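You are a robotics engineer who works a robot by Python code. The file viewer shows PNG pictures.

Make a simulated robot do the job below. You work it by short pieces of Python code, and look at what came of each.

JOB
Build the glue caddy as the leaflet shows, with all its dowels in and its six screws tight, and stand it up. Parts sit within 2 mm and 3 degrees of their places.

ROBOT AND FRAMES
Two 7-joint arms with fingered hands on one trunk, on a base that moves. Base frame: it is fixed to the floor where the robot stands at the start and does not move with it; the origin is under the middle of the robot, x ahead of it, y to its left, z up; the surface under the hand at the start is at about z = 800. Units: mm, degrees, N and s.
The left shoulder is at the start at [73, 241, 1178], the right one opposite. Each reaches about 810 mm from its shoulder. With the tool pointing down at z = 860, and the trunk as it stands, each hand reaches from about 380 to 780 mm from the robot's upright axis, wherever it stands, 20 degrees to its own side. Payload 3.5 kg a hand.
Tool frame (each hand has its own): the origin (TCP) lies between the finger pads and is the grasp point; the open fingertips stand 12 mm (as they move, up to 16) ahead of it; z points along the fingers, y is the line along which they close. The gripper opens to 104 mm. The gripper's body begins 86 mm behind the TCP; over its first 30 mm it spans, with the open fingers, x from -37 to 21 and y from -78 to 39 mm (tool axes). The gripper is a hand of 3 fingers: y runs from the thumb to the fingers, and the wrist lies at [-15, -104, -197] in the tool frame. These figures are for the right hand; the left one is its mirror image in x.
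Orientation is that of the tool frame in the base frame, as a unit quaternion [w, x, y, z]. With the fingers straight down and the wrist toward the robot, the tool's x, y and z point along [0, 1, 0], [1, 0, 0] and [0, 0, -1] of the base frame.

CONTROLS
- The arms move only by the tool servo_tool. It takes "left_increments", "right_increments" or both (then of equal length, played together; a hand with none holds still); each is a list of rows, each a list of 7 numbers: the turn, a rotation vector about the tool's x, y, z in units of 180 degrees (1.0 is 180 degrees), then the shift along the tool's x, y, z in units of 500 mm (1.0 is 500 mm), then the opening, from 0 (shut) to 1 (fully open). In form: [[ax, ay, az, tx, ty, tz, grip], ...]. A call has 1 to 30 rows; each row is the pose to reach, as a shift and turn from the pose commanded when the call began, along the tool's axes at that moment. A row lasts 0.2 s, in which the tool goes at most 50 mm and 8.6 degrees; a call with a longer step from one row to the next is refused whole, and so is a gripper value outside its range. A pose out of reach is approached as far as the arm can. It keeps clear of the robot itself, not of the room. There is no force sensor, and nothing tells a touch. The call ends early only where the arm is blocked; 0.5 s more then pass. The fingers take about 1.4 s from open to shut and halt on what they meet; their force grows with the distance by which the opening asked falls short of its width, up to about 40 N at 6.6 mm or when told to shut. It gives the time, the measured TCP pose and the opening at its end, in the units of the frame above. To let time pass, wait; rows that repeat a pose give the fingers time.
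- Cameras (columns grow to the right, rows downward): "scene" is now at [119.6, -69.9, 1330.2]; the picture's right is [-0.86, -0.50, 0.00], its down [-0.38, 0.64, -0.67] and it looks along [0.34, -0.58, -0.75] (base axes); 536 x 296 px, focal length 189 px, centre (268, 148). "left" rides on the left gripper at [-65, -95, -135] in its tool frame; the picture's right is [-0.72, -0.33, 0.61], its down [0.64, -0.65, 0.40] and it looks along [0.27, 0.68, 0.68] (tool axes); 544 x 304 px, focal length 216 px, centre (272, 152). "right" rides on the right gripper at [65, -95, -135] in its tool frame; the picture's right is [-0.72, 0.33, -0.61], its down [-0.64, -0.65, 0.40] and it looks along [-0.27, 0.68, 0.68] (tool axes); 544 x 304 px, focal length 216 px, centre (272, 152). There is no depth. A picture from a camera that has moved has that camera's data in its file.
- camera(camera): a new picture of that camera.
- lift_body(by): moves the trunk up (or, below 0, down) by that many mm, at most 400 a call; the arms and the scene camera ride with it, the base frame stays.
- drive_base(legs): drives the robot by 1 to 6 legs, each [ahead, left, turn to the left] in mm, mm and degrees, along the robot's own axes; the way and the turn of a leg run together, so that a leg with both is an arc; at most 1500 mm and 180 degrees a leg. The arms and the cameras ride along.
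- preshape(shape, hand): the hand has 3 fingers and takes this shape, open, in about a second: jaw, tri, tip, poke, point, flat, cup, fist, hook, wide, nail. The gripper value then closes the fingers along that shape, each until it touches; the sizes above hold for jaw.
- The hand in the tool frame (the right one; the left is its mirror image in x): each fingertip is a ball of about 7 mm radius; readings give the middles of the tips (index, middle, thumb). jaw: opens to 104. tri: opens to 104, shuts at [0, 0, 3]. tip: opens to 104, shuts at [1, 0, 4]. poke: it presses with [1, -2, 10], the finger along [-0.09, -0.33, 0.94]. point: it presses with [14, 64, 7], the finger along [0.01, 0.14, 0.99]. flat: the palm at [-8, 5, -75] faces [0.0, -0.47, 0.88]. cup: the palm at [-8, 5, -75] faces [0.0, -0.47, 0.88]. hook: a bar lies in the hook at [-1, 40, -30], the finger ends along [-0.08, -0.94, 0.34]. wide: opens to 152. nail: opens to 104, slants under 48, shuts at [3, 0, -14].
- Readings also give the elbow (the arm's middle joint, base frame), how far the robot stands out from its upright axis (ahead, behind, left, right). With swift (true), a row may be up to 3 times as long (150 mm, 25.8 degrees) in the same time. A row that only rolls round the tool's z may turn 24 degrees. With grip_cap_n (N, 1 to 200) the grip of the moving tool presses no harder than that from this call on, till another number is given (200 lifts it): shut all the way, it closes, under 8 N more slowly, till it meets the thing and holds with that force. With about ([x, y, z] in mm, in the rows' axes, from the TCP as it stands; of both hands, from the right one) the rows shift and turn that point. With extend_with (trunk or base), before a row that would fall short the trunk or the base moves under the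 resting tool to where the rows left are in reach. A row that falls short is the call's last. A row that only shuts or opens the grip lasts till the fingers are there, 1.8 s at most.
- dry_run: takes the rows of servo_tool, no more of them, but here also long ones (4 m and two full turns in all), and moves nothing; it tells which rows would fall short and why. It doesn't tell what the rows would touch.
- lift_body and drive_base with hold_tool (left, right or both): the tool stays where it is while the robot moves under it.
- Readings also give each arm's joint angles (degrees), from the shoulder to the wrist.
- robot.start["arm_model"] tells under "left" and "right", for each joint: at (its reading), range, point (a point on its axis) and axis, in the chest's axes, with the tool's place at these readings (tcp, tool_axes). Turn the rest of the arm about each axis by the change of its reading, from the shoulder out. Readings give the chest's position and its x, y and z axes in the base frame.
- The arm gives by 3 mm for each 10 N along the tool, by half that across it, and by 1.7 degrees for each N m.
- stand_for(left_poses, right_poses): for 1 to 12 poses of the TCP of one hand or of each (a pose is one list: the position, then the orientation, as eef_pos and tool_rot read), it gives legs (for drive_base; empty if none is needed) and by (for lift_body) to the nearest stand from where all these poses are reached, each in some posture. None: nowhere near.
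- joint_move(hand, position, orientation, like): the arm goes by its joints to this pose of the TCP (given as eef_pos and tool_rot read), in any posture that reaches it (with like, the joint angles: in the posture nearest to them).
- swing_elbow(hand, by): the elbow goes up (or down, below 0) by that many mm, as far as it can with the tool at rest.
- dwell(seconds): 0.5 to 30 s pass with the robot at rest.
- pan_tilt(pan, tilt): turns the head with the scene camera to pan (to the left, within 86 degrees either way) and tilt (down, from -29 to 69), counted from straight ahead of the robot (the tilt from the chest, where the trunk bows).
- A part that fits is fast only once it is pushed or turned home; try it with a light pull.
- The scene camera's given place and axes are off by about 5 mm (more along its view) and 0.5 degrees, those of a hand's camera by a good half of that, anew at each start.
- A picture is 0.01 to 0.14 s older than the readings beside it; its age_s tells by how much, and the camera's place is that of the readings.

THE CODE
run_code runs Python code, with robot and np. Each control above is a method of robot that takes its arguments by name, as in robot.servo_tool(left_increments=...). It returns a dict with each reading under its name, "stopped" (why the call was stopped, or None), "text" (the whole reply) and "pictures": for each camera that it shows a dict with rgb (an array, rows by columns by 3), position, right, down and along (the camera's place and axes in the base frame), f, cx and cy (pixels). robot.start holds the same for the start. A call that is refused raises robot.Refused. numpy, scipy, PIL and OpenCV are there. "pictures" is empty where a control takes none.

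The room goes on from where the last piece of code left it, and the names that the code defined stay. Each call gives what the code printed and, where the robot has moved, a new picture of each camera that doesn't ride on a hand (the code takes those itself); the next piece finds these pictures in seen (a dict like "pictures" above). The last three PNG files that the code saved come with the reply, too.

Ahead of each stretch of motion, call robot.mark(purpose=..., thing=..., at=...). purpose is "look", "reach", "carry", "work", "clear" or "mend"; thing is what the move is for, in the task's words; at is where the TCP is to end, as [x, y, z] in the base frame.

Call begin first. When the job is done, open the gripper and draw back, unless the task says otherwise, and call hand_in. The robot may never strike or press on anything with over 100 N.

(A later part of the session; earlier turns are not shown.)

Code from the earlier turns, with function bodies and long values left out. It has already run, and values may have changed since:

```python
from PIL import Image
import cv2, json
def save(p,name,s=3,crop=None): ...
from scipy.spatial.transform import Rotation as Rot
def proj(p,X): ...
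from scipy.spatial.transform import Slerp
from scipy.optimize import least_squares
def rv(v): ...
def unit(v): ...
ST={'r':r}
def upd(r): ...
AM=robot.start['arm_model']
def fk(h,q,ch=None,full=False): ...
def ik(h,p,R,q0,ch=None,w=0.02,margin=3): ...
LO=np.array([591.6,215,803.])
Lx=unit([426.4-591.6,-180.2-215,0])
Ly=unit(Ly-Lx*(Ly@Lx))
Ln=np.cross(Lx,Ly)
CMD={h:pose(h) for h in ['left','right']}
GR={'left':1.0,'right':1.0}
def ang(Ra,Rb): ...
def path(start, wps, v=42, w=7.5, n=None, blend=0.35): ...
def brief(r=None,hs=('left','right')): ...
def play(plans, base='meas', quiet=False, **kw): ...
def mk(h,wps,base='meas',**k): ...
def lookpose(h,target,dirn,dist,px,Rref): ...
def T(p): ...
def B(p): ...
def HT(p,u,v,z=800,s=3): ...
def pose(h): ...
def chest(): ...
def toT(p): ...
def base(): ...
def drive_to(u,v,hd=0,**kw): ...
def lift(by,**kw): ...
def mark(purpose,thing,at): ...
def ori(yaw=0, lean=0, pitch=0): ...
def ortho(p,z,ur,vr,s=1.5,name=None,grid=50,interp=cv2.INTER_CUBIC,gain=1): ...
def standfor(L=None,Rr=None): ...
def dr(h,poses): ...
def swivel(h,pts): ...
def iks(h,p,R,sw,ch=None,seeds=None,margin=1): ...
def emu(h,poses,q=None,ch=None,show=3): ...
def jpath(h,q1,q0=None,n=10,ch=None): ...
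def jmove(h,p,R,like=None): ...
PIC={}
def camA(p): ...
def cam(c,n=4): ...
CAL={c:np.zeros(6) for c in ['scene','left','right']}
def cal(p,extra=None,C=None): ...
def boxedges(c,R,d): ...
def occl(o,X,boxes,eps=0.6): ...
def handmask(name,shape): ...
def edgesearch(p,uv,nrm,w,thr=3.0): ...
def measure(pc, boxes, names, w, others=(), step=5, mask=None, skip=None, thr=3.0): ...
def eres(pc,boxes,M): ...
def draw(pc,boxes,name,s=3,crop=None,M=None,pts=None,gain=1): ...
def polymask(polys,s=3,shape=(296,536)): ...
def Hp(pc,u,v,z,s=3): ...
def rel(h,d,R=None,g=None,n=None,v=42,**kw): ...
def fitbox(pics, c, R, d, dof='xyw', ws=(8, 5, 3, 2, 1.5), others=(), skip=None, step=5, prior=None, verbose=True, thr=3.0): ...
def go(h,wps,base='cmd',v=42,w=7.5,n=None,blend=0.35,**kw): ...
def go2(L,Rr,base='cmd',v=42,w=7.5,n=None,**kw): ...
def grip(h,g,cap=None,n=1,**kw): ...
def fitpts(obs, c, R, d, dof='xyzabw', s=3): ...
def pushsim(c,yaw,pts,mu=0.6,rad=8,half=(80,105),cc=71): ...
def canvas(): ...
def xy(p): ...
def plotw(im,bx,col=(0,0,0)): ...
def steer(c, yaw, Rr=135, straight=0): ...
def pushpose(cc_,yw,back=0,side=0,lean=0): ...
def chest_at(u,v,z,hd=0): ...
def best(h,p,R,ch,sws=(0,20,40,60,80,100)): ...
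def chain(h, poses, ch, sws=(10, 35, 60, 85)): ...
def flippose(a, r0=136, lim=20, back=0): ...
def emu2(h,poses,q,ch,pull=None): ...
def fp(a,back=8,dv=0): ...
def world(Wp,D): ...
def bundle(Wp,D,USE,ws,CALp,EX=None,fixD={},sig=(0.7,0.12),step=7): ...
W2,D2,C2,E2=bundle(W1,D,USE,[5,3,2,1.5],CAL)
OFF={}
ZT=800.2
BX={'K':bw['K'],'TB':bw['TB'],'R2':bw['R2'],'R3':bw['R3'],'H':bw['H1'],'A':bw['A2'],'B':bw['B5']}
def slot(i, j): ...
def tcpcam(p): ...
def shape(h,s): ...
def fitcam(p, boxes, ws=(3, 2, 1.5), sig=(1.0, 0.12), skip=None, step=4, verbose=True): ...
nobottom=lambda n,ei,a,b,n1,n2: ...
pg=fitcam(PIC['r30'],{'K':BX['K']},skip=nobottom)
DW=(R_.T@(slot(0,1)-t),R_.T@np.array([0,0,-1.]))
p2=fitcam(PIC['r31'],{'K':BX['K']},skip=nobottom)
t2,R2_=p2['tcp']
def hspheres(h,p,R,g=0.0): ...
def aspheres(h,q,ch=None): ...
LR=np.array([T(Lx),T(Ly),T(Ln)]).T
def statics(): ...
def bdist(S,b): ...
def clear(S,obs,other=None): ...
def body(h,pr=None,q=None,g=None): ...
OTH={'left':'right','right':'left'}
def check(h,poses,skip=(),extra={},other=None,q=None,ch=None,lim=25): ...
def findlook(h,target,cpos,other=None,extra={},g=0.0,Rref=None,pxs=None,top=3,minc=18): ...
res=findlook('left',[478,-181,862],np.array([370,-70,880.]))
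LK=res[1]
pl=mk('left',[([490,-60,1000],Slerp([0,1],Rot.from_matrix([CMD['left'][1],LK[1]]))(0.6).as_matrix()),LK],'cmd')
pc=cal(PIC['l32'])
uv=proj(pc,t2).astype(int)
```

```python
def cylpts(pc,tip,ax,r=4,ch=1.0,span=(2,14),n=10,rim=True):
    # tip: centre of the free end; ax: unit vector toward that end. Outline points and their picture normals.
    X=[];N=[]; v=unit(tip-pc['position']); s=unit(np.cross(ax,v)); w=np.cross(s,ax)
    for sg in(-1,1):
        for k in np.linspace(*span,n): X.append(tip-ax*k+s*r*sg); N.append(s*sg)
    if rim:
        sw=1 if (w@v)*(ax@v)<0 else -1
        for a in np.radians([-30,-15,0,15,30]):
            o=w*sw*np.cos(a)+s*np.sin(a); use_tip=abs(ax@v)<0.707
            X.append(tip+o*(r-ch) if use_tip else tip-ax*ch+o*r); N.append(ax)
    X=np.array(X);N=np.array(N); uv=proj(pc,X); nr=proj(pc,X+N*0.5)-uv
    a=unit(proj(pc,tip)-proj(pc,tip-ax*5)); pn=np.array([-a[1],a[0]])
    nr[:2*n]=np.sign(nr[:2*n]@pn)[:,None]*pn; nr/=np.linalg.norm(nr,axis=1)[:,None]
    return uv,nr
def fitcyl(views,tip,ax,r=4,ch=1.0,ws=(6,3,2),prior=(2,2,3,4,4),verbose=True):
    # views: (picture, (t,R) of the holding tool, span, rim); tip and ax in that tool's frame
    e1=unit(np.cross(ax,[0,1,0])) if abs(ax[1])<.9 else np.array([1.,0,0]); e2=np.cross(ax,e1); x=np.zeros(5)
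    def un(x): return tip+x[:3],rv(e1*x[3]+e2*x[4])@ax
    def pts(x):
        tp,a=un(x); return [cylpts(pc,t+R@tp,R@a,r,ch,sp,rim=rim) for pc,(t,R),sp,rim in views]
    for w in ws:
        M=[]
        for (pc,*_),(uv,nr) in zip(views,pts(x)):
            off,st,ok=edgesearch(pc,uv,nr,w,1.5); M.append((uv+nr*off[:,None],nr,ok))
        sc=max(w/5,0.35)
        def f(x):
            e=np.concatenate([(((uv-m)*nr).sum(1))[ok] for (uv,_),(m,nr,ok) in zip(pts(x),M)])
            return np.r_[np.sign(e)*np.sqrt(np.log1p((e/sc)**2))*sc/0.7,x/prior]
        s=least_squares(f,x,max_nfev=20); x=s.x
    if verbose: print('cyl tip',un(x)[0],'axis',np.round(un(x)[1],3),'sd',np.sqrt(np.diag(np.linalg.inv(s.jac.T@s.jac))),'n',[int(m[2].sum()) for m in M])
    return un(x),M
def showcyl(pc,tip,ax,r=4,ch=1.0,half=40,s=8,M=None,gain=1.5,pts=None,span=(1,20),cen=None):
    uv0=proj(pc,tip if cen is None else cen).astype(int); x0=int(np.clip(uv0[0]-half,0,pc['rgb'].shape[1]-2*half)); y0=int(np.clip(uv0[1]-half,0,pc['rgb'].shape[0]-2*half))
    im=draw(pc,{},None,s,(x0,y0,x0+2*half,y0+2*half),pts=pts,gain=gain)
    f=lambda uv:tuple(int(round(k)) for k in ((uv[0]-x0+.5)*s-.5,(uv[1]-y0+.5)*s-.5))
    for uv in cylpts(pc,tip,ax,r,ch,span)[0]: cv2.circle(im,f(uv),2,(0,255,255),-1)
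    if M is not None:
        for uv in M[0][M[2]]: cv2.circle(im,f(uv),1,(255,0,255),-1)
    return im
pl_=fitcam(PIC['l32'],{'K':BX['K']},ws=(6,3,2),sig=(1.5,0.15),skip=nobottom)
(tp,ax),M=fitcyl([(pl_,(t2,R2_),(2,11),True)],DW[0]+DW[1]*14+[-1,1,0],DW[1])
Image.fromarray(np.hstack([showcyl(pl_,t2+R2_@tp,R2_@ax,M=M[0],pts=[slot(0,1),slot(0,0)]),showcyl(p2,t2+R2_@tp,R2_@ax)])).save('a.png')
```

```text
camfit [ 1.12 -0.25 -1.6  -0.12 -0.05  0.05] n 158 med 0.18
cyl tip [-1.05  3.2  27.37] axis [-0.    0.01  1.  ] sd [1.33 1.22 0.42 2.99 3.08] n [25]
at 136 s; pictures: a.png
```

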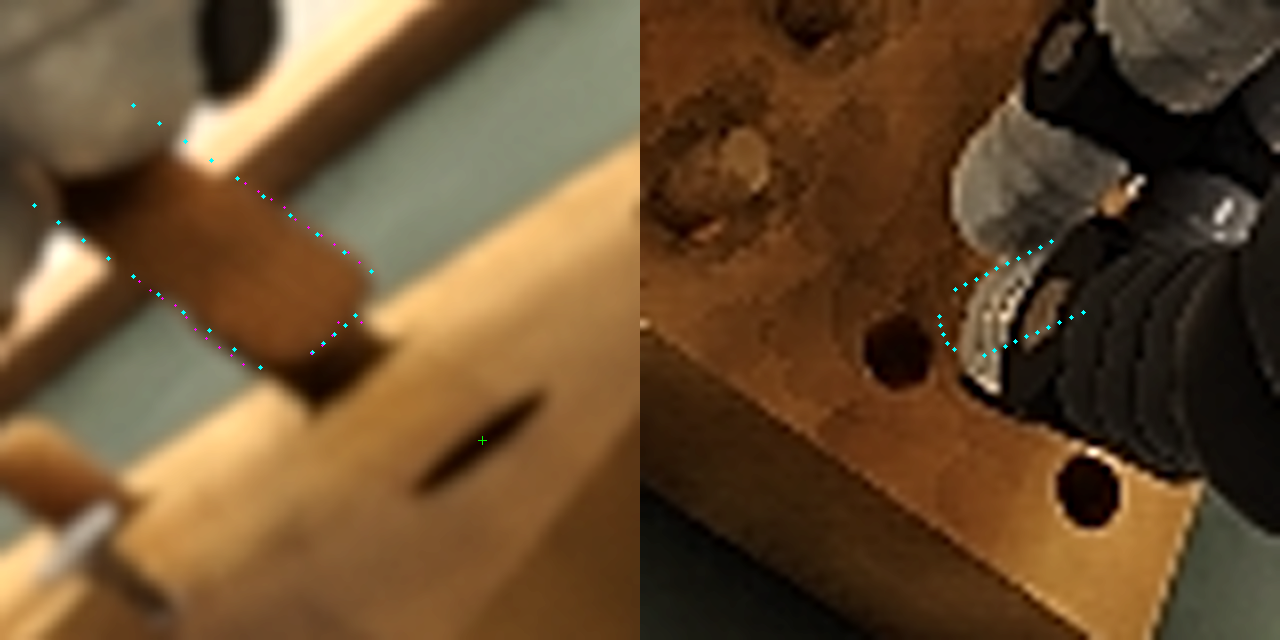

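```python
def holefit(pc,X0,n,r=4,w=3):
    # centre of a round hole in the plane through X0 with normal n
    e1=unit(np.cross(n,[0.3,1,0.1]));e2=np.cross(n,e1); x=np.array([0,0,r*1.]); a=np.linspace(0,2*np.pi,24,endpoint=False)
    def ring(x):
        X=X0+e1*x[0]+e2*x[1]+x[2]*(np.outer(np.cos(a),e1)+np.outer(np.sin(a),e2)); return proj(pc,X)
    for ww in (w,2,1.2):
        uv=ring(x); tg=np.roll(uv,-1,0)-np.roll(uv,1,0); nr=np.stack([-tg[:,1],tg[:,0]],1); nr/=np.linalg.norm(nr,axis=1)[:,None]
        ww=min(ww,0.8*np.linalg.norm(uv-uv.mean(0),axis=1).min()+0.3)
        off,st,ok=edgesearch(pc,uv,nr,ww,1.0); m=uv+nr*off[:,None]
        s=least_squares(lambda y:np.r_[((ring(y)-m)*nr).sum(1)[ok],(y[2]-r)/0.5,y[:2]*0.05],x,loss='soft_l1',f_scale=0.3); x=s.x
    return X0+e1*x[0]+e2*x[1],x[2],int(ok.sum())
def cad(b):
    # caddy frame from the first panel lying inner face up: origin mid bottom edge of the inner face; axes l (left), Z (toward the top end), X (up from the face)
    c,R_,d=b; return c+R_@[0,105,9],np.array([-R_[:,0],-R_[:,1],R_[:,2]]).T
HOLES={'fR':(-31,9),'fL':(31,9),'cR':(-71,20),'cL':(71,20),'sR':(-71,58),'sL':(71,58),'h':(0,165),'sh':(0,195)}
def hole(n,b=None):
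    O_,A_=cad(b or BX['B']); return O_+A_@[*HOLES[n],0]
for k,pc in [('r31',p2),('r30',pg),('r22',cal(PIC['r22'],E2['r22']))]:
    b_,_=fitbox([pc],BX['B'][0]*[1,1,0]+[0,0,ZT+9],BX['B'][1],(160,210,18),ws=(4,2,1.5),skip=nobottom); O_,A_=cad(b_)
    for n in HOLES:
        uv=proj(pc,hole(n,b_))
        if 5<uv[0]<539 and 5<uv[1]<299 and not handmask('right',(304,544))[int(uv[1]),int(uv[0])]:
            X,rr,nn=holefit(pc,hole(n,b_),A_[:,2],2.3 if n[0]=='s' else 4.1); print(' ',k,n,(A_.T@(X-O_))[:2],round(rr,2),nn)
    if k=='r31': Bn=b_
BX['B']=Bn
ortho(p2,ZT+18,(420,560),(-490,-290),6,'a.png',grid=20,gain=1.5);
Hh=hole('fR'); print(Hh)
tgtR=(Hh+[0,0,8]-ori(0)@tp,ori(0))
oth=body('right',tgtR,ik('right',*tgtR,ST['r']['right_joint angles'])[0])
for cp in ([440,-262,865],[420,-270,870],[470,-255,880]): print(cp); res=findlook('left',Hh+[0,25,10],np.array(cp,float),other=oth)
```

```text
fit [ 440.21 -390.65  809.2 ] turn [  0.     0.   -85.86] dx [-0.61  0.64  0.22] sd [0.44 0.64 0.62] n [28] med [0.11]
  r31 fR [-29.73   9.09] 3.65 24
  r31 fL [29.92  8.93] 3.68 24
  r31 cR [-70.88  19.73] 3.69 24
  r31 sL [70.91 57.82] 1.9 24
fit [ 439.93 -390.29  809.2 ] turn [  0.     0.   -85.84] dx [-0.89  1.    0.24] sd [0.71 0.8  0.91] n [24] med [0.09]
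  r30 fL [30.01  8.92] 3.68 24
  r30 cR [-70.76  20.05] 3.6 24
  r30 cL [71.15 19.89] 3.68 24
  r30 sL [71.   57.52] 2.06 24
fit [ 440.15 -390.93  809.2 ] turn [  0.     0.   -86.02] dx [-0.67  0.35  0.06] sd [1.28 0.25 0.19] n [30] med [0.05]
  r22 cR [-71.15  20.04] 3.66 24
  r22 sR [-71.07  57.94] 1.96 24
[ 538.2  -414.64  818.2 ]
[440, -262, 865]
turn 18 clear 24 56 (440, 80) [ 611. -301.  884.] [ 0.8  -0.24 -0.56] jm 21
turn 25 clear 24 58 (380, 70) [ 610. -309.  857.] [ 0.71 -0.17 -0.68] jm 25
turn 31 clear 24 66 (440, 80) [ 601. -316.  911.] [ 0.88 -0.21 -0.42] jm 22
[420, -270, 870]
turn 9 clear 18 53 (470, 150) [ 594. -296.  888.] [ 0.77 -0.38 -0.51] jm 17
turn 17 clear 36 79 (440, 80) [ 594. -289.  889.] [ 0.82 -0.12 -0.56] jm 16
turn 17 clear 34 65 (470, 150) [ 586. -312.  913.] [ 0.83 -0.35 -0.43] jm 19
[470, -255, 880]
at 136 s; pictures: a.png
```

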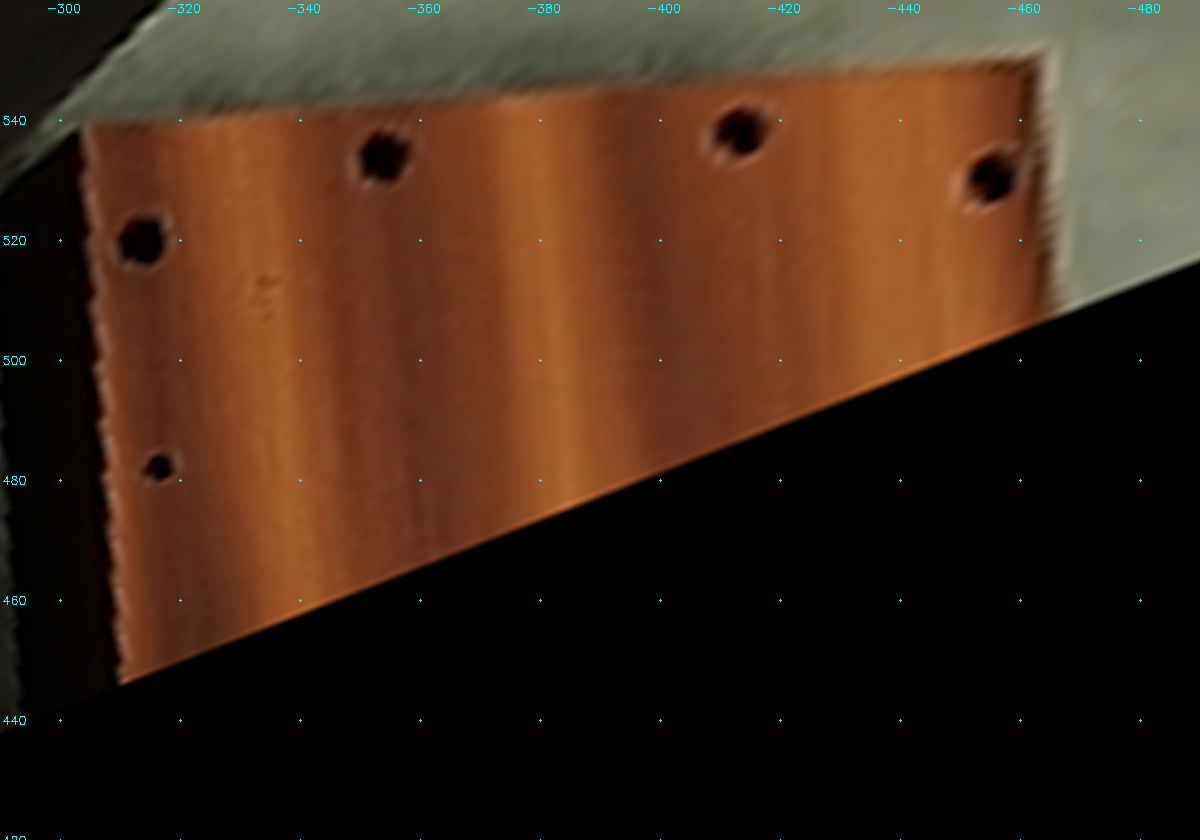

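```python
HOLES.update(fR=(-30,9),fL=(30,9))
res=findlook('left',Hh+[0,25,10],np.array([420,-270,870.]),other=oth); LK=res[1]
Hh=hole('fR'); bias=CMD['right'][0]-t2; print(bias)
tg=Hh+[0,0,7]-ori(0)@tp+bias
wr=[([490,-220,888],),([535,-400,885],),(tg,)]
wl=[([560,-150,905],),(LK[0]+[-5,30,10],LK[1]),LK]
a=mk('left',wl,'cmd',v=30);b=mk('right',wr,'cmd',v=30);N=max(len(a),len(b))
a=mk('left',wl,'cmd',n=N);b=mk('right',wr,'cmd',n=N)
print([round(clear(hspheres('left',*x),{},hspheres('right',*y))['other']) for x,y in zip(a,b)])
check('left',a,other=oth);
mark('carry','dowel',tg)
play({'left':a,'right':b},'cmd')
PIC['r33']=cam('right');PIC['l33']=cam('left')
pr_=fitcam(PIC['r33'],{'B':BX['B']},skip=nobottom); pl_=fitcam(PIC['l33'],{'B':BX['B']},ws=(6,3,2),sig=(1.5,0.15),skip=nobottom); t,R_=pr_['tcp']
print('tip-hole',t+R_@tp-Hh,ST['r']['right_fingertips'])
draw(pl_,{'B':BX['B']},'a.png',3,pts=[hole(n) for n in HOLES],gain=1.4)
Image.fromarray(np.hstack([showcyl(pl_,t+R_@tp,R_@ax,pts=[hole(n) for n in HOLES]),showcyl(pr_,t+R_@tp,R_@ax,pts=[hole(n) for n in HOLES])])).save('b.png')
```

```text
turn 9 clear 18 53 (470, 150) [ 594. -296.  888.] [ 0.77 -0.38 -0.51] jm 17
turn 17 clear 36 79 (440, 80) [ 594. -289.  889.] [ 0.82 -0.12 -0.56] jm 16
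turn 17 clear 34 65 (470, 150) [ 586. -312.  913.] [ 0.83 -0.35 -0.43] jm 19
[0.74 0.52 0.16]
[68, 71, 75, 78, 80, 82, 84, 86, 78, 71]
left rows 10 ikerr 0.0 jmargin 17 q [ 28.  -6. -31.  79. -27. -12.   7.] elbow [159. -47. 915.] {}
left p [ 593.88 -290.05  890.9 ] z [ 0.82 -0.12 -0.56] y [ 0.41 -0.57  0.71] open 0.0 cmd-meas [ 0.39  0.58 -1.94] 0.32 q [28.5, -5.2, -32.8, 79.7, -29.1, -13.2, 10.8]
right p [ 536.8  -410.73  851.9 ] z [ 0.  0. -1.] y [1. 0. 0.] open 0.4 cmd-meas [-1.13 -1.34  0.83] 0.15 q [51.9, 31.7, -51.4, 98.1, 25.3, -77.8, 48.5]
t 138.8 stopped None
camfit [-0.16  0.21 -0.58  0.03 -0.03 -0.04] n 77 med 0.06
camfit [ 1.55  1.32 -1.34 -0.16 -0.05 -0.13] n 90 med 0.1
tip-hole [2.15 1.37 6.74] [[8.2, 3.8, 4.1], [-9.5, 5.5, 2.9], [1.0, -7.9, 2.4]]
at 139 s; pictures: scene, a.png, b.png
```

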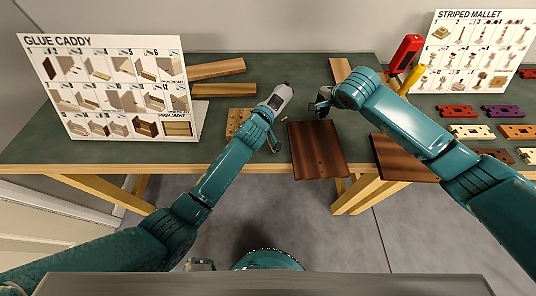

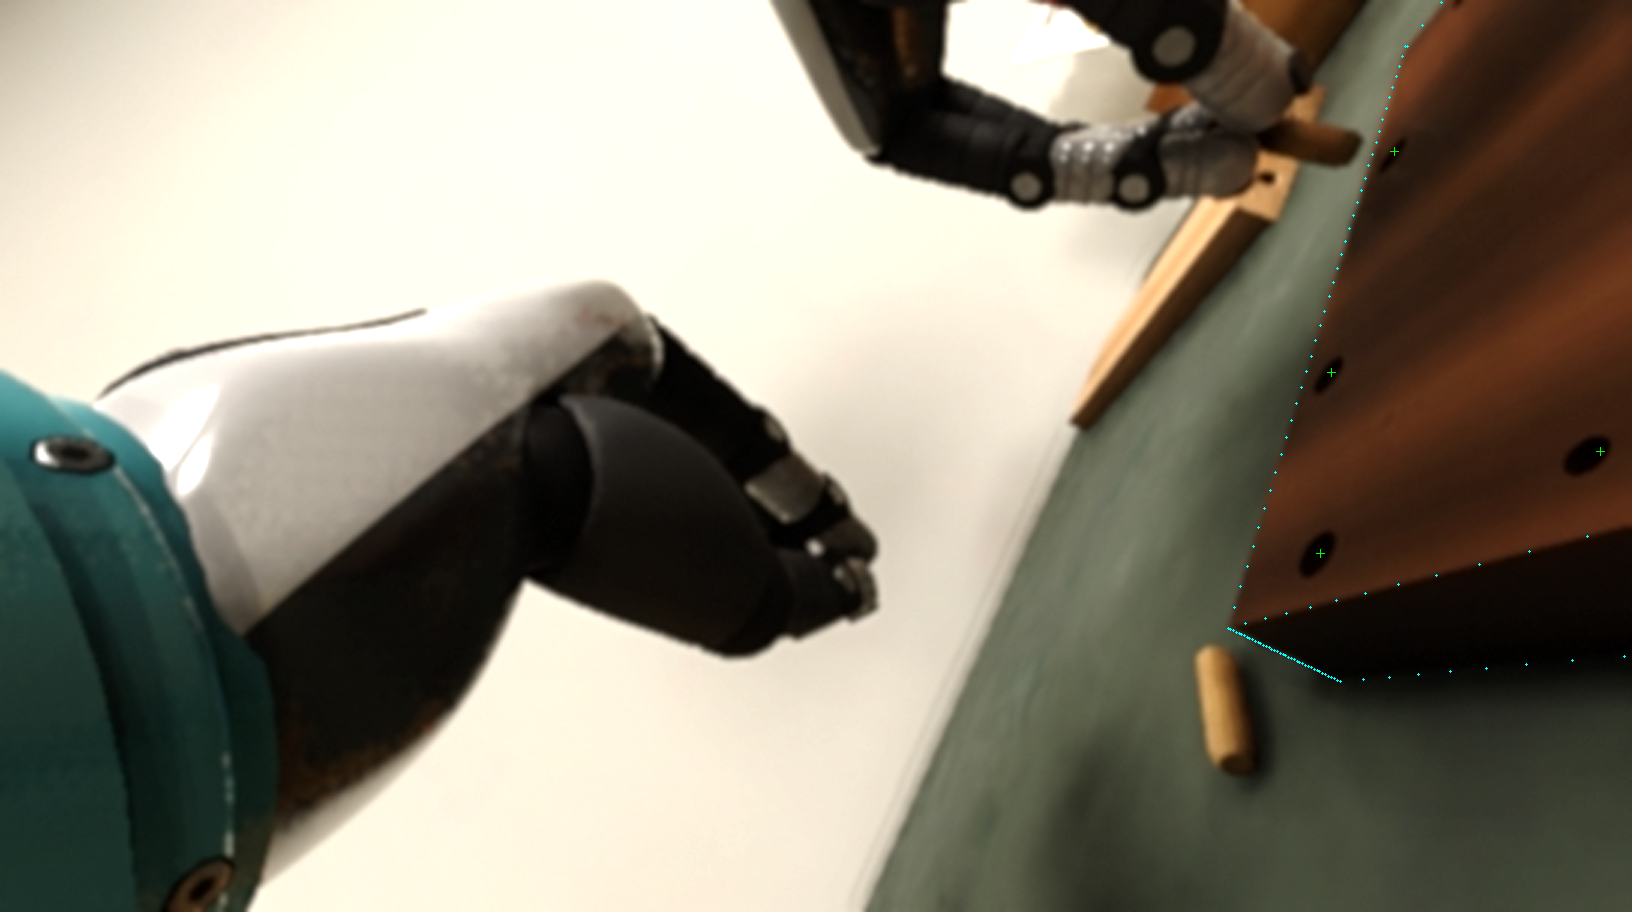

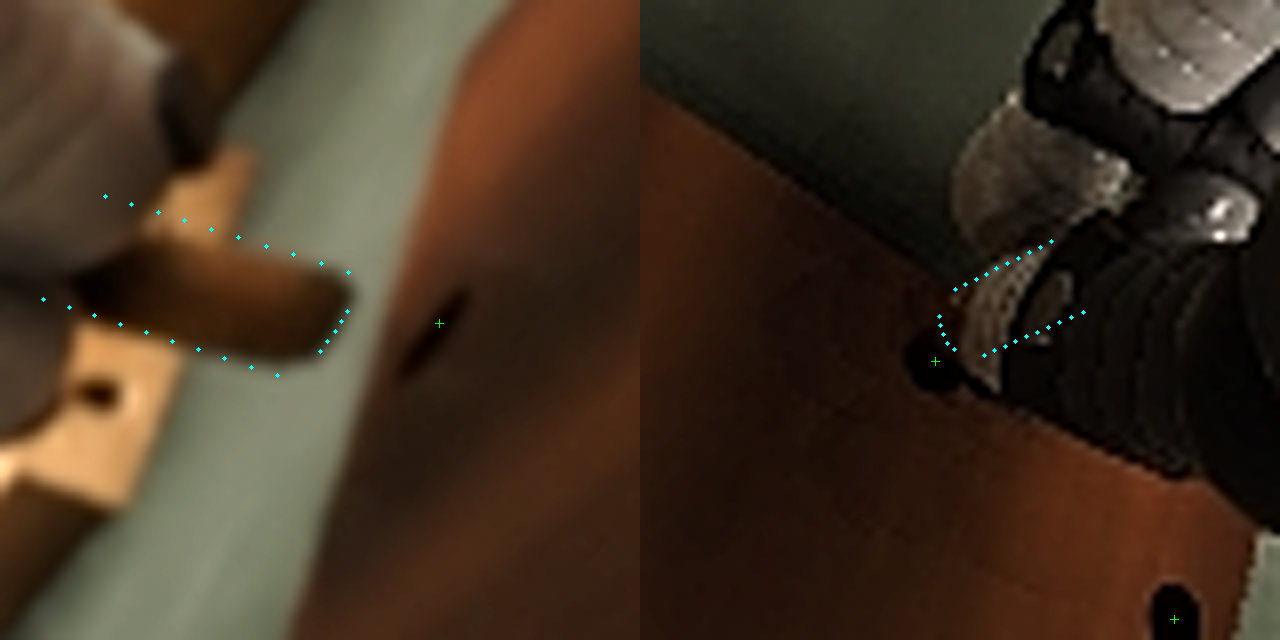

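```python
def fitcam(p,boxes,ws=(3,2,1.5),sig=(1.0,0.12),skip=None,step=4,verbose=True,holes=(),x0=None,others=(),mask=None):
    x=np.zeros(6) if x0 is None else x0.copy(); Hh_,W_=p['rgb'].shape[:2]; hm=p.get('mask',handmask(p['name'],(Hh_,W_))) if mask is None else mask
    for w in ws:
        q=cal(p,x); M=measure(q,boxes,list(boxes),w,others,step=step,skip=skip,mask=hm); sc=max(w/5,0.35); HP=[]
        if w<=3:
            for X,n,r in holes:
                if (X-q['position'])@q['along']<20: continue
                uv=proj(q,X)
                if 8<uv[0]<W_-8 and 8<uv[1]<Hh_-8 and not hm[int(uv[1]),int(uv[0])] and not occl(q['position'],np.array([X+n*0.8]),list(boxes.values())+list(others))[0]:
                    Y,rr,nn=holefit(q,X,n,r)
                    if nn>=18 and abs(rr-r)<0.9: HP.append((X,proj(q,Y)))
        def f(x):
            q=cal(p,x); e=eres(q,boxes,M); eh=np.concatenate([np.zeros(0)]+[proj(q,X)-uv for X,uv in HP])
            return np.r_[np.sign(e)*np.sqrt(np.log1p((e/sc)**2))*sc/0.6,np.sign(eh)*np.sqrt(np.log1p((eh/0.8)**2))*0.8/0.2,x/np.repeat(sig,3)]
        s=least_squares(f,x,max_nfev=15);x=s.x
    q=cal(p,x); e=eres(q,boxes,M); q['x']=x
    if verbose: print('camfit',p['name'],x,'n',len(e),'med',np.median(np.abs(e)).round(2) if len(e) else None,'holes',len(HP),np.round([np.linalg.norm(proj(q,X)-uv) for X,uv in HP],1))
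    if p['name']!='scene':
        o,A=OFF[p['name']]; c=CAL[p['name']]; R_=camA(q)@rv(c[3:]).T@A.T; q['tcp']=(q['position']-R_@(o+A@c[:3]),R_)
    return q
def holelist(names,b=None):
    up=cad(b or BX['B'])[1][:,2]; return [(hole(n,b),up,2.05 if n[0]=='s' else 3.8) for n in names]
allh=['fR','fL','cR','cL','sR','sL']
pr_=fitcam(PIC['r33'],{'B':BX['B']},skip=nobottom,holes=holelist(allh[1:])); pl_=fitcam(PIC['l33'],{'B':BX['B']},ws=(6,3,2,1.5),sig=(1.5,0.15),skip=nobottom,holes=holelist(allh)); t,R_=pr_['tcp']
(tp2,ax2),M=fitcyl([(pl_,(t,R_),(2,14),True)],tp,ax,prior=(1,1,2,4,4),ws=(3,2))
print('tip-hole',t+R_@tp2-Hh,R_@ax2,'view',unit(Hh-pl_['position']))
Image.fromarray(np.hstack([showcyl(pl_,t+R_@tp2,R_@ax2,pts=[hole(n) for n in HOLES],M=M[0]),showcyl(pr_,t+R_@tp2,R_@ax2,pts=[hole(n) for n in HOLES],gain=3.5)])).save('b.png')
```

```text
camfit right [-0.21  0.38 -0.74  0.07 -0.03 -0.05] n 77 med 0.07 holes 4 [0.1 0.  0.1 0.1]
camfit left [ 0.99  0.74 -3.2  -0.15 -0.21 -0.03] n 92 med 0.17 holes 4 [0.2 0.2 0.2 0.2]
cyl tip [-1.65  2.77 27.4 ] axis [-0.01 -0.01  1.  ] sd [0.79 0.64 0.36 2.89 3.16] n [25]
tip-hole [1.62 0.8  6.77] [-0.01 -0.01 -1.  ] view [ 0.61 -0.75 -0.26]
at 139 s; pictures: b.png
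```

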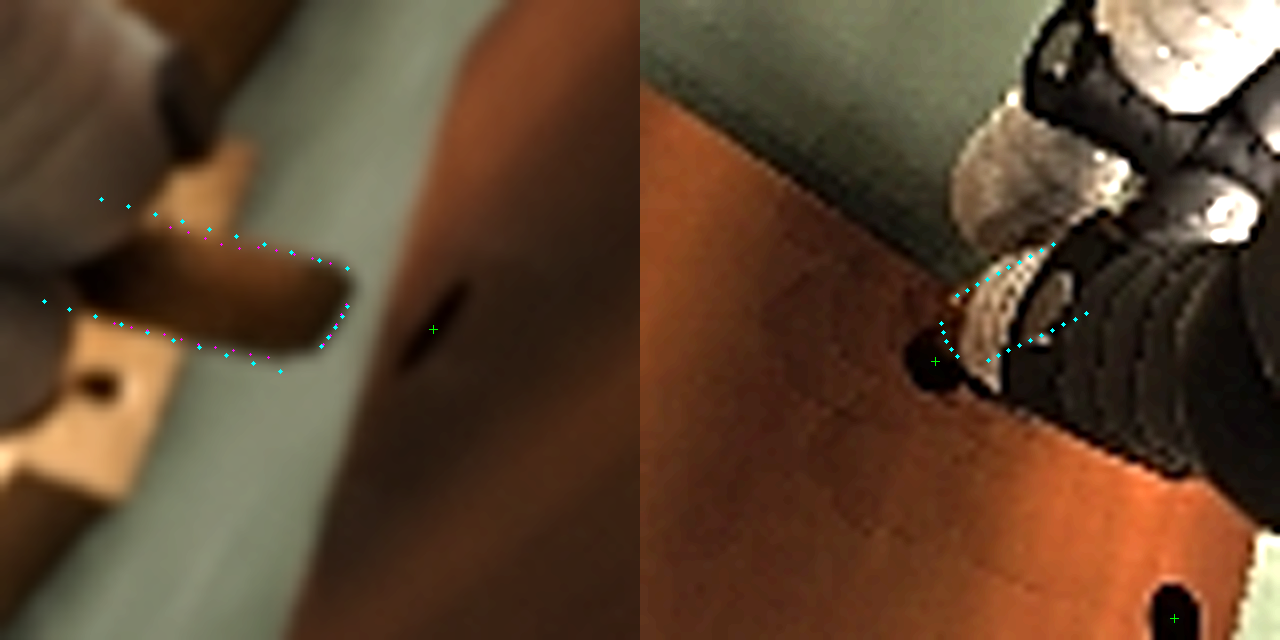

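```python
tp,ax=tp2,ax2
xl=pl_['x']
def look2(hn,names,tp,fit=True):
    global pr_,pl_
    pr_=fitcam(cam('right'),{'B':BX['B']},skip=nobottom,holes=holelist([n for n in names if n!=hn]),verbose=False); t,R_=pr_['tcp']
    pl_=cal(cam('left'),None); p_=cam('left'); pl_=dict(PLF); pl_['rgb']=p_['rgb']
    print('tip-hole (right cam)',t+R_@tp-hole(hn),'cmd-true',CMD['right'][0]-t)
    M=[None];tq,aq=tp,ax
    if fit:
        (tq,aq),M=fitcyl([(pl_,(t,R_),(2,14),True)],tp,ax,prior=(1,1,2,4,4),ws=(3,2)); print('tip-hole (left cam)',t+R_@tq-hole(hn))
    Image.fromarray(np.hstack([showcyl(pl_,t+R_@tq,R_@aq,pts=[hole(n) for n in HOLES],M=M[0],gain=2),showcyl(pr_,t+R_@tq,R_@aq,pts=[hole(n) for n in HOLES],gain=3.5)])).save('b.png')
    return t,R_
PLF=pl_
rel('right',[-1.6,-0.8,-5.0],n=2)
t,R_=look2('fR',allh,tp)
```

```text
right p [ 535.92 -412.05  847.6 ] z [ 0.  0. -1.] y [1. 0. 0.] open 0.4 cmd-meas [-1.85 -0.83  0.13] 0.15 q [51.2, 32.0, -51.4, 98.4, 24.9, -77.3, 48.8]
t 139.6 stopped None
tip-hole (right cam) [-1.03  0.07  2.75] cmd-true [-0.21 -0.92 -0.61]
cyl tip [-1.9   2.68 28.89] axis [-0.01 -0.02  1.  ] sd [0.8  0.63 0.38 2.86 3.19] n [24]
tip-hole (left cam) [-1.12 -0.17  1.25]
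at 140 s; pictures: scene, b.png
```

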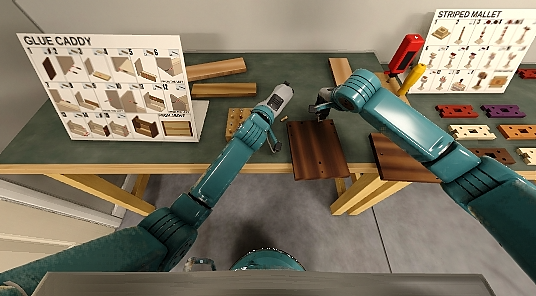

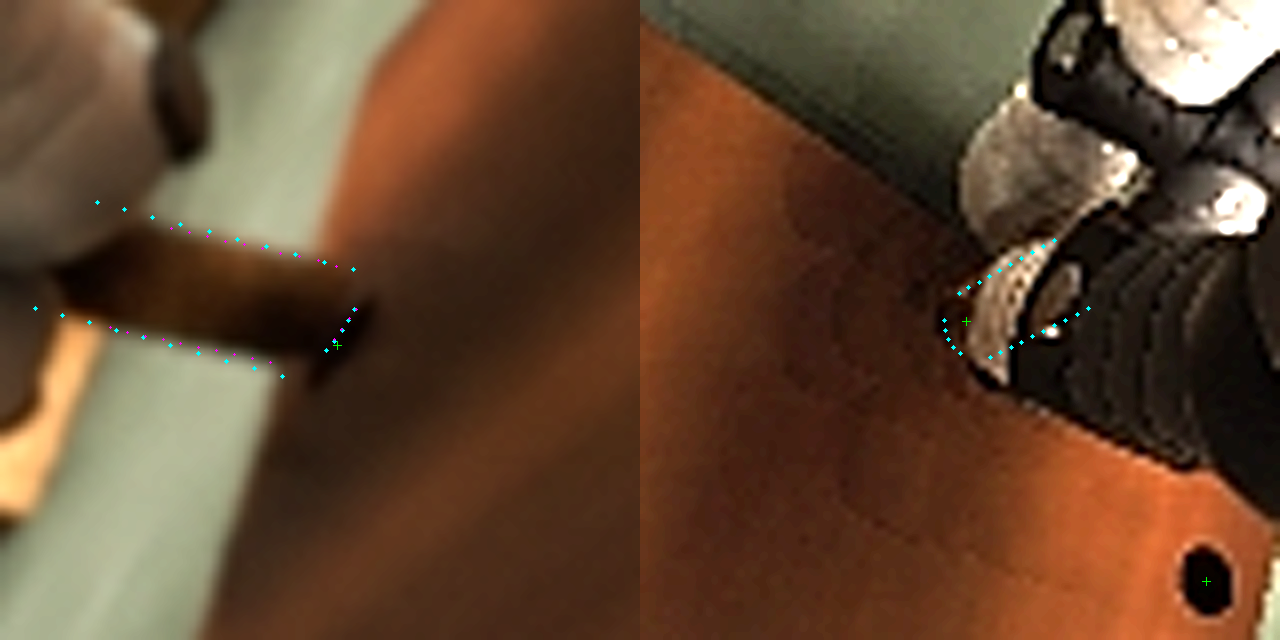

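```python
rel('right',[1.0,0.1,-1.0],n=2)
t,R_=look2('fR',allh,tp)
```

```text
right p [ 535.88 -411.96  847.5 ] z [ 0.  0. -1.] y [1. 0. 0.] open 0.4 cmd-meas [-0.82 -0.82 -0.77] 0.15 q [51.2, 32.0, -51.5, 98.4, 24.9, -77.3, 48.8]
t 140.1 stopped None
tip-hole (right cam) [-1.12  0.07  2.01] cmd-true [ 0.87 -0.82 -0.88]
cyl tip [-1.95  2.8  27.29] axis [-0.01 -0.03  1.  ] sd [0.8  0.63 0.39 2.87 3.2 ] n [25]
tip-hole (left cam) [-1.09 -0.23  2.12]
at 140 s; pictures: scene, b.png
```

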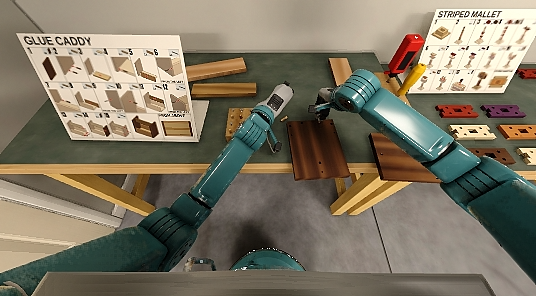

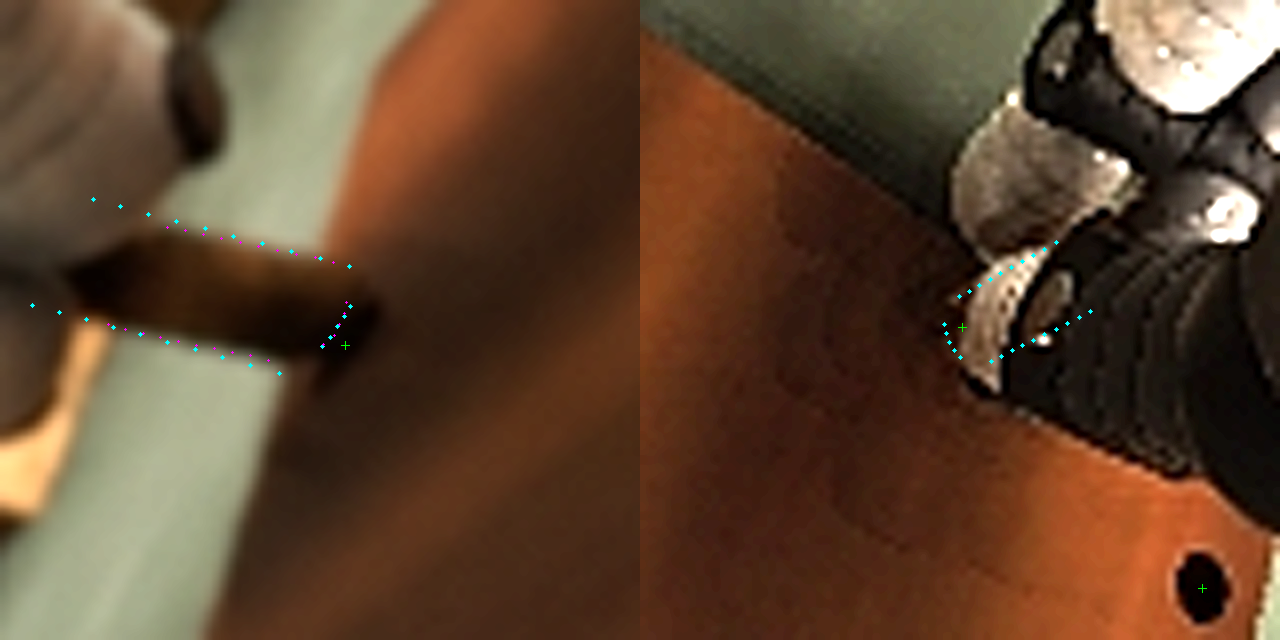

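```python
import inspect
brief()
```

```text
left p [ 593.84 -289.95  891.1 ] z [ 0.82 -0.12 -0.56] y [ 0.41 -0.57  0.71] open 0.0 cmd-meas [ 0.42  0.49 -2.14] 0.29 q [28.5, -5.2, -32.9, 79.8, -29.1, -13.2, 10.8]
right p [ 535.88 -411.96  847.5 ] z [ 0.  0. -1.] y [1. 0. 0.] open 0.4 cmd-meas [-0.82 -0.82 -0.77] 0.15 q [51.2, 32.0, -51.5, 98.4, 24.9, -77.3, 48.8]
t 140.1 stopped None
save (p, name, s=3, crop=None)
ray (p, u, v)
hit (p, u, v, z)
proj (p, X)
tri (obs)
least_squares (fun, x0, jac='2-point', bounds=(-inf, inf), method='trf', ftol=1e-08, xtol=1e-08, gtol=1e-08, x_scale=None, loss='linear', f_scale=1.0, diff_step=None, tr_solver=None, tr_options=None, jac_sparsity=None, max_nfev=None, verbose=0, args=(), kwargs=None, callback=None, workers=None)
Rq (q)
qR (R)
rv (v)
Rz (a)
unit (v)
upd (r)
pose (h)
chest ()
fk (h, q, ch=None, full=False)
ik (h, p, R, q0, ch=None, w=0.02, margin=3)
camat (h, p, R)
lookpose (h, target, dirn, dist, px, Rref)
ang (Ra, Rb)
path (start, wps, v=42, w=7.5, n=None, blend=0.35)
rows_from (base, poses)
brief (r=None, hs=('left', 'right'))
play (plans, base='meas', quiet=False, **kw)
mk (h, wps, base='meas', **k)
go (h, wps, base='cmd', v=42, w=7.5, n=None, blend=0.35, **kw)
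go2 (L, Rr, base='cmd', v=42, w=7.5, n=None, **kw)
dry (h, wps)
cam (c, n=4)
rect (p, O, ex, ey, xr, yr, s=3, name=None, interp=2)
dryp (h, poses)
wd (h, p_, R_)
align (a, b)
T (p)
B (p)
HT (p, u, v, z=800, s=3)
ortho (p, z, ur, vr, s=1.5, name=None, grid=50, interp=2, gain=1)
base ()
drive_to (u, v, hd=0, **kw)
toT (p)
lift (by, **kw)
mark (purpose, thing, at)
ori (yaw=0, lean=0, pitch=0)
standfor (L=None, Rr=None)
dr (h, poses)
swivel (h, pts)
iks (h, p, R, sw, ch=None, seeds=None, margin=1)
emu (h, poses, q=None, ch=None, show=3)
jpath (h, q1, q0=None, n=10, ch=None)
jmove (h, p, R, like=None)
camA (p)
map_coordinates (input, coordinates, output=None, order=3, mode='constant', cval=0.0, prefilter=True)
gaussian_filter1d (input, sigma, axis=-1, order=0, output=None, mode='reflect', cval=0.0, truncate=4.0, *, radius=None)
gaussian_filter (input, sigma, order=0, output=None, mode='reflect', cval=0.0, truncate=4.0, *, radius=None, axes=None)
cal (p, extra=None, C=None)
boxedges (c, R, d)
occl (o, X, boxes, eps=0.6)
handmask (name, shape)
edgesearch (p, uv, nrm, w, thr=3.0)
measure (pc, boxes, names, w, others=(), step=5, mask=None, skip=None, thr=3.0)
eres (pc, boxes, M)
draw (pc, boxes, name, s=3, crop=None, M=None, pts=None, gain=1)
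world (Wp, D)
polymask (polys, s=3, shape=(296, 536))
bundle (Wp, D, USE, ws, CALp, EX=None, fixD={}, sig=(0.7, 0.12), step=7)
Hp (pc, u, v, z, s=3)
rel (h, d, R=None, g=None, n=None, v=42, **kw)
fitbox (pics, c, R, d, dof='xyw', ws=(8, 5, 3, 2, 1.5), others=(), skip=None, step=5, prior=None, verbose=True, thr=3.0)
grip (h, g, cap=None, n=1, **kw)
fitpts (obs, c, R, d, dof='xyzabw', s=3)
pushsim (c, yaw, pts, mu=0.6, rad=8, half=(80, 105), cc=71)
canvas ()
xy (p)
plotw (im, bx, col=(0, 0, 0))
steer (c, yaw, Rr=135, straight=0)
pushpose (cc_, yw, back=0, side=0, lean=0)
chest_at (u, v, z, hd=0)
best (h, p, R, ch, sws=(0, 20, 40, 60, 80, 100))
flippose (a, r0=136, lim=20, back=0)
chain (h, poses, ch, sws=(10, 35, 60, 85))
emu2 (h, poses, q, ch, pull=None)
fp (a, back=8, dv=0)
slot (i, j)
tcpcam (p)
shape (h, s)
fitcam (p, boxes, ws=(3, 2, 1.5), sig=(1.0, 0.12), skip=None, step=4, verbose=True, holes=(), x0=None, others=(), mask=None)
nobottom (n, ei, a, b, n1, n2)
hspheres (h, p, R, g=0.0)
aspheres (h, q, ch=None)
statics ()
bdist (S, b)
clear (S, obs, other=None)
body (h, pr=None, q=None, g=None)
check (h, poses, skip=(), extra={}, other=None, q=None, ch=None, lim=25)
findlook (h, target, cpos, other=None, extra={}, g=0.0, Rref=None, pxs=None, top=3, minc=18)
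cylpts (pc, tip, ax, r=4, ch=1.0, span=(2, 14), n=10, rim=True)
fitcyl (views, tip, ax, r=4, ch=1.0, ws=(6, 3, 2), prior=(2, 2, 3, 4, 4), verbose=True)
showcyl (pc, tip, ax, r=4, ch=1.0, half=40, s=8, M=None, gain=1.5, pts=None, span=(1, 20), cen=None)
holefit (pc, X0, n, r=4, w=3)
cad (b)
hole (n, b=None)
holelist (names, b=None)
look2 (hn, names, tp, fit=True)
at 140 s; pictures: none, as the robot has not moved
```

```python
for k,b in BX.items(): print(k,b[0].round(1),np.degrees(Rot.from_matrix(b[1]).as_rotvec()).round(1),b[2])
print(list(PIC.keys()))
```

```text
K [ 524.5 -164.7  817.7] [0.  0.  0.9] (120, 120, 35)
TB [ 640.8 -670.6  834.9] [ 0.   0.  90.5] (np.float64(70.45783012985038), np.float64(189.9616813500364), np.float64(69.42677756819963))
R2 [838.8 -13.9 809.2] [ 0.   0.  16.2] (80, 250, 18)
R3 [ 784.3 -550.7  809.2] [ 0.   0.  90.4] (80, 250, 18)
H [706.9 -66.8 809.2] [0.  0.  1.8] (60, 250, 18)
A [ 407.6 -680.2  809.2] [ 0.   0.  -2.9] (160, 210, 18)
B [ 440.2 -390.6  809.2] [  0.    0.  -85.9] (160, 210, 18)
['r1', 'r2', 's4', 'l4', 'S0', 'S1', 'S2', 'S3', 'R0', 'R3', 'L0', 'L3', 'r3', 'r4', 's5', 'r5', 'r6', 's6', 'r7', 's7', 'r8', 's8', 'r9', 's9', 'r10', 's10', 'r11', 's11', 's12', 's13', 'l13', 'r13', 'l14', 's14', 'l15', 's15', 's16', 's17', 'l17', 'r18', 's18', 'r19', 's19', 's20', 'r20', 's21', 'r21', 's22', 'r22', 'r23', 's23', 'r24', 'r25', 'r26', 'r27', 'l27', 'r28', 'l28', 'r29', 'r30', 'r31', 'l31', 's31', 'l32', 'r33', 'l33']
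at 140 s; pictures: none, as the robot has not moved
```

```python
allh=list(HOLES)
t,R_=look2('fR',allh,tp)
s=cam('scene'); save(s,'a.png',2)
l=cam('left'); r=cam('right')
Image.fromarray(np.vstack([cv2.resize(l['rgb'],None,fx=2,fy=2,interpolation=2),cv2.resize(r['rgb'],None,fx=2,fy=2,interpolation=2)])).save('c.png')
```

```text
tip-hole (right cam) [-1.12  0.07  2.01] cmd-true [ 0.87 -0.82 -0.88]
cyl tip [-1.92  2.82 27.3 ] axis [-0.01 -0.03  1.  ] sd [0.8  0.63 0.4  2.87 3.19] n [25]
tip-hole (left cam) [-1.07 -0.2   2.11]
at 140 s; pictures: b.png, a.png, c.png
```

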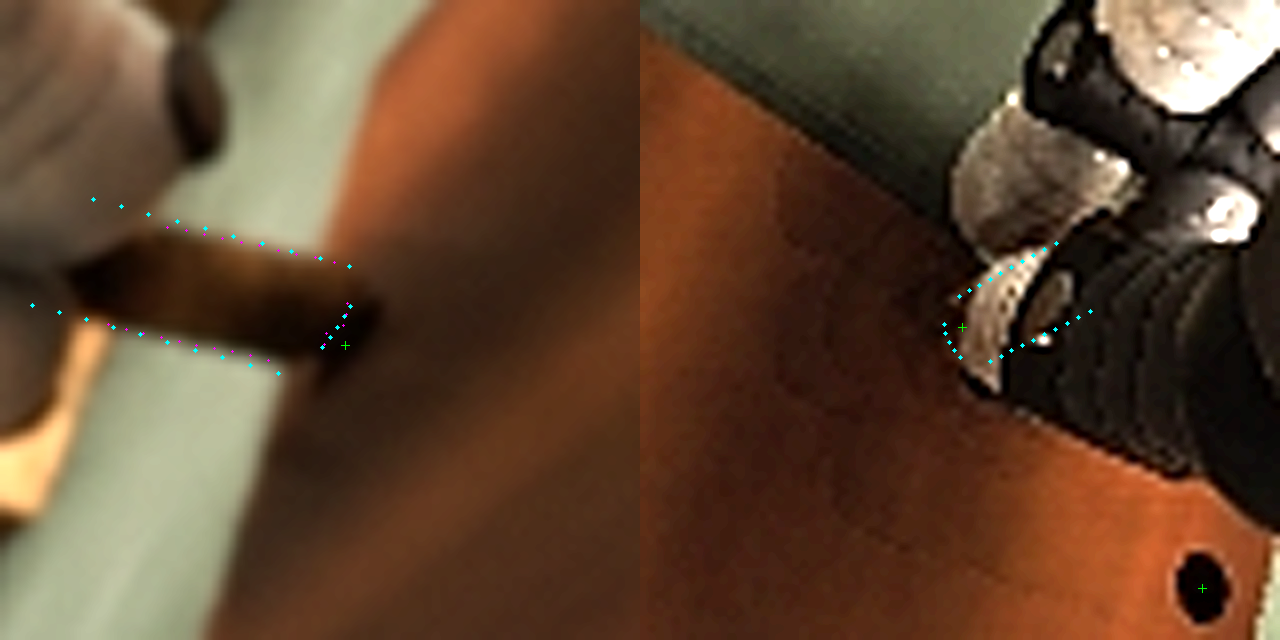

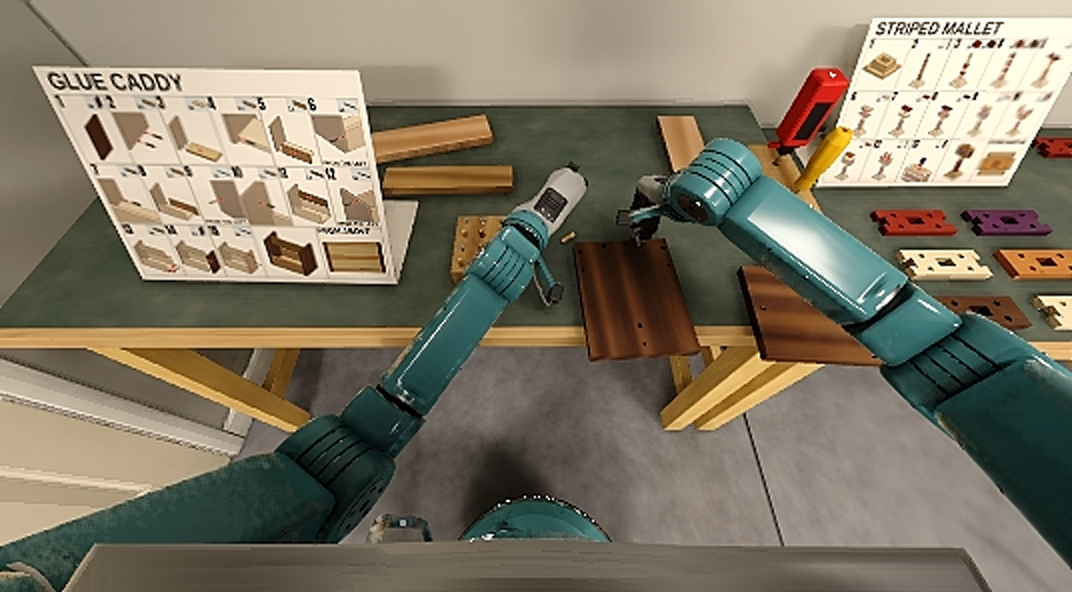

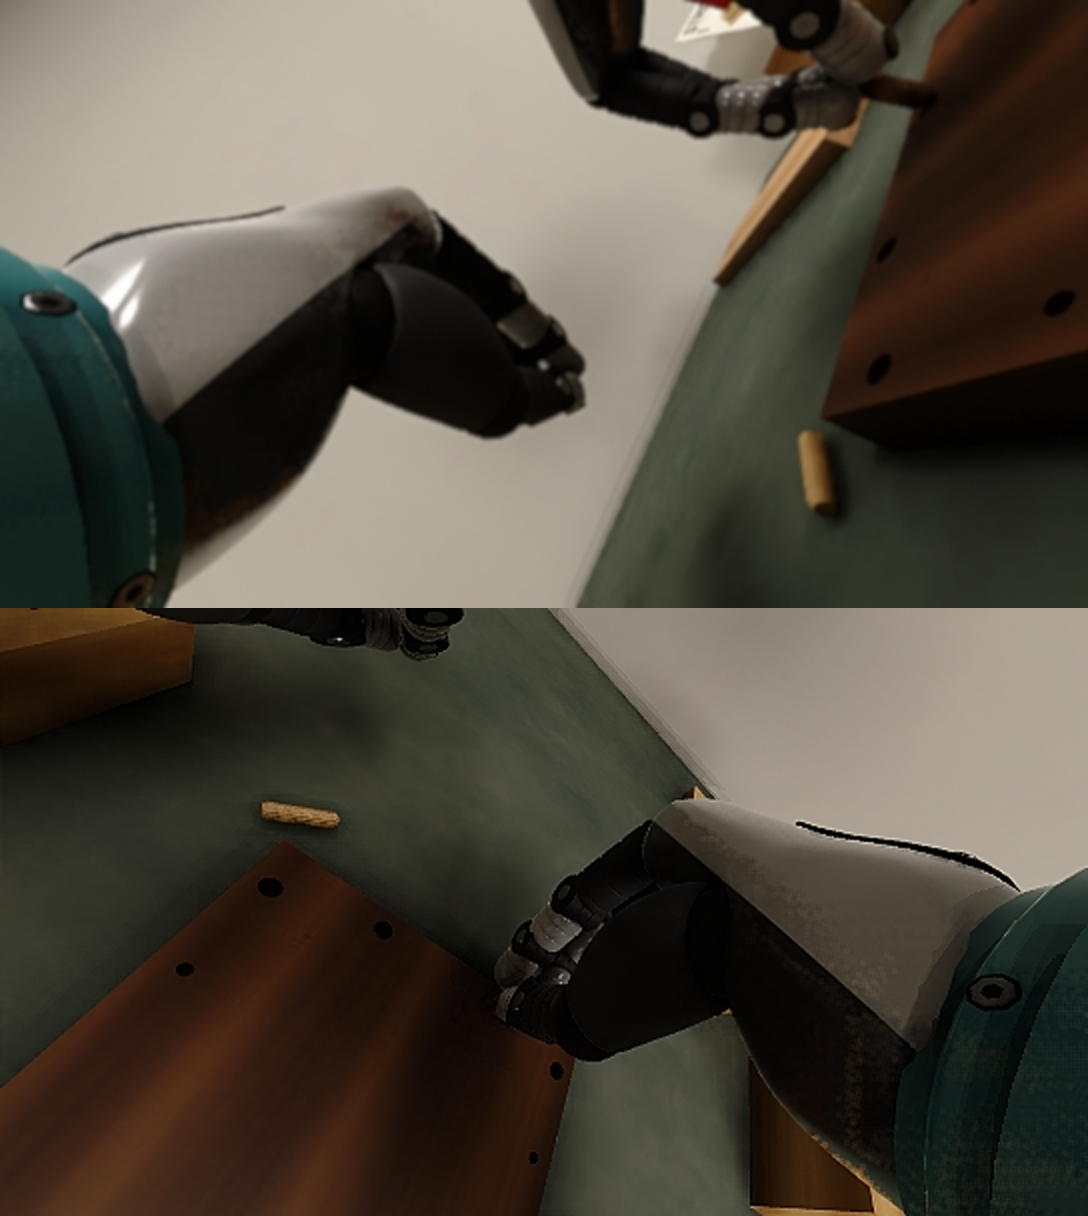

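```python
mark('carry','dowel into the first floor hole of the end panel',CMD['right'][0]+[0.7,0,-4])
p0,R0=CMD['right']
play({'right':[(p0+[0.8,0,-0.8],R0,0),(p0+[0.8,0,-2.4],R0,0),(p0+[0.7,0,-4.0],R0,0)]},'cmd')
t,R_=look2('fR',allh,tp)
print(ST['r']['right_fingertips'])
```

```text
right p [ 534.45 -413.49  842.2 ] z [ 0.  0. -1.] y [1. 0. 0.] open 0.4 cmd-meas [1.32 0.71 0.53] 0.15 q [51.0, 31.9, -51.5, 97.8, 24.7, -76.6, 48.6]
t 141.1 stopped None
tip-hole (right cam) [ 0.01  0.03 -1.32] cmd-true [ 0.44 -0.71 -1.55]
cyl tip [-1.99  2.75 27.11] axis [-0.01 -0.03  1.  ] sd [0.8  0.63 0.39 2.89 3.17] n [25]
tip-hole (left cam) [-0.02 -0.32 -1.03]
[[8.2, 3.8, 4.1], [-9.5, 5.5, 2.9], [1.0, -7.9, 2.4]]
at 141 s; pictures: scene, b.png
```

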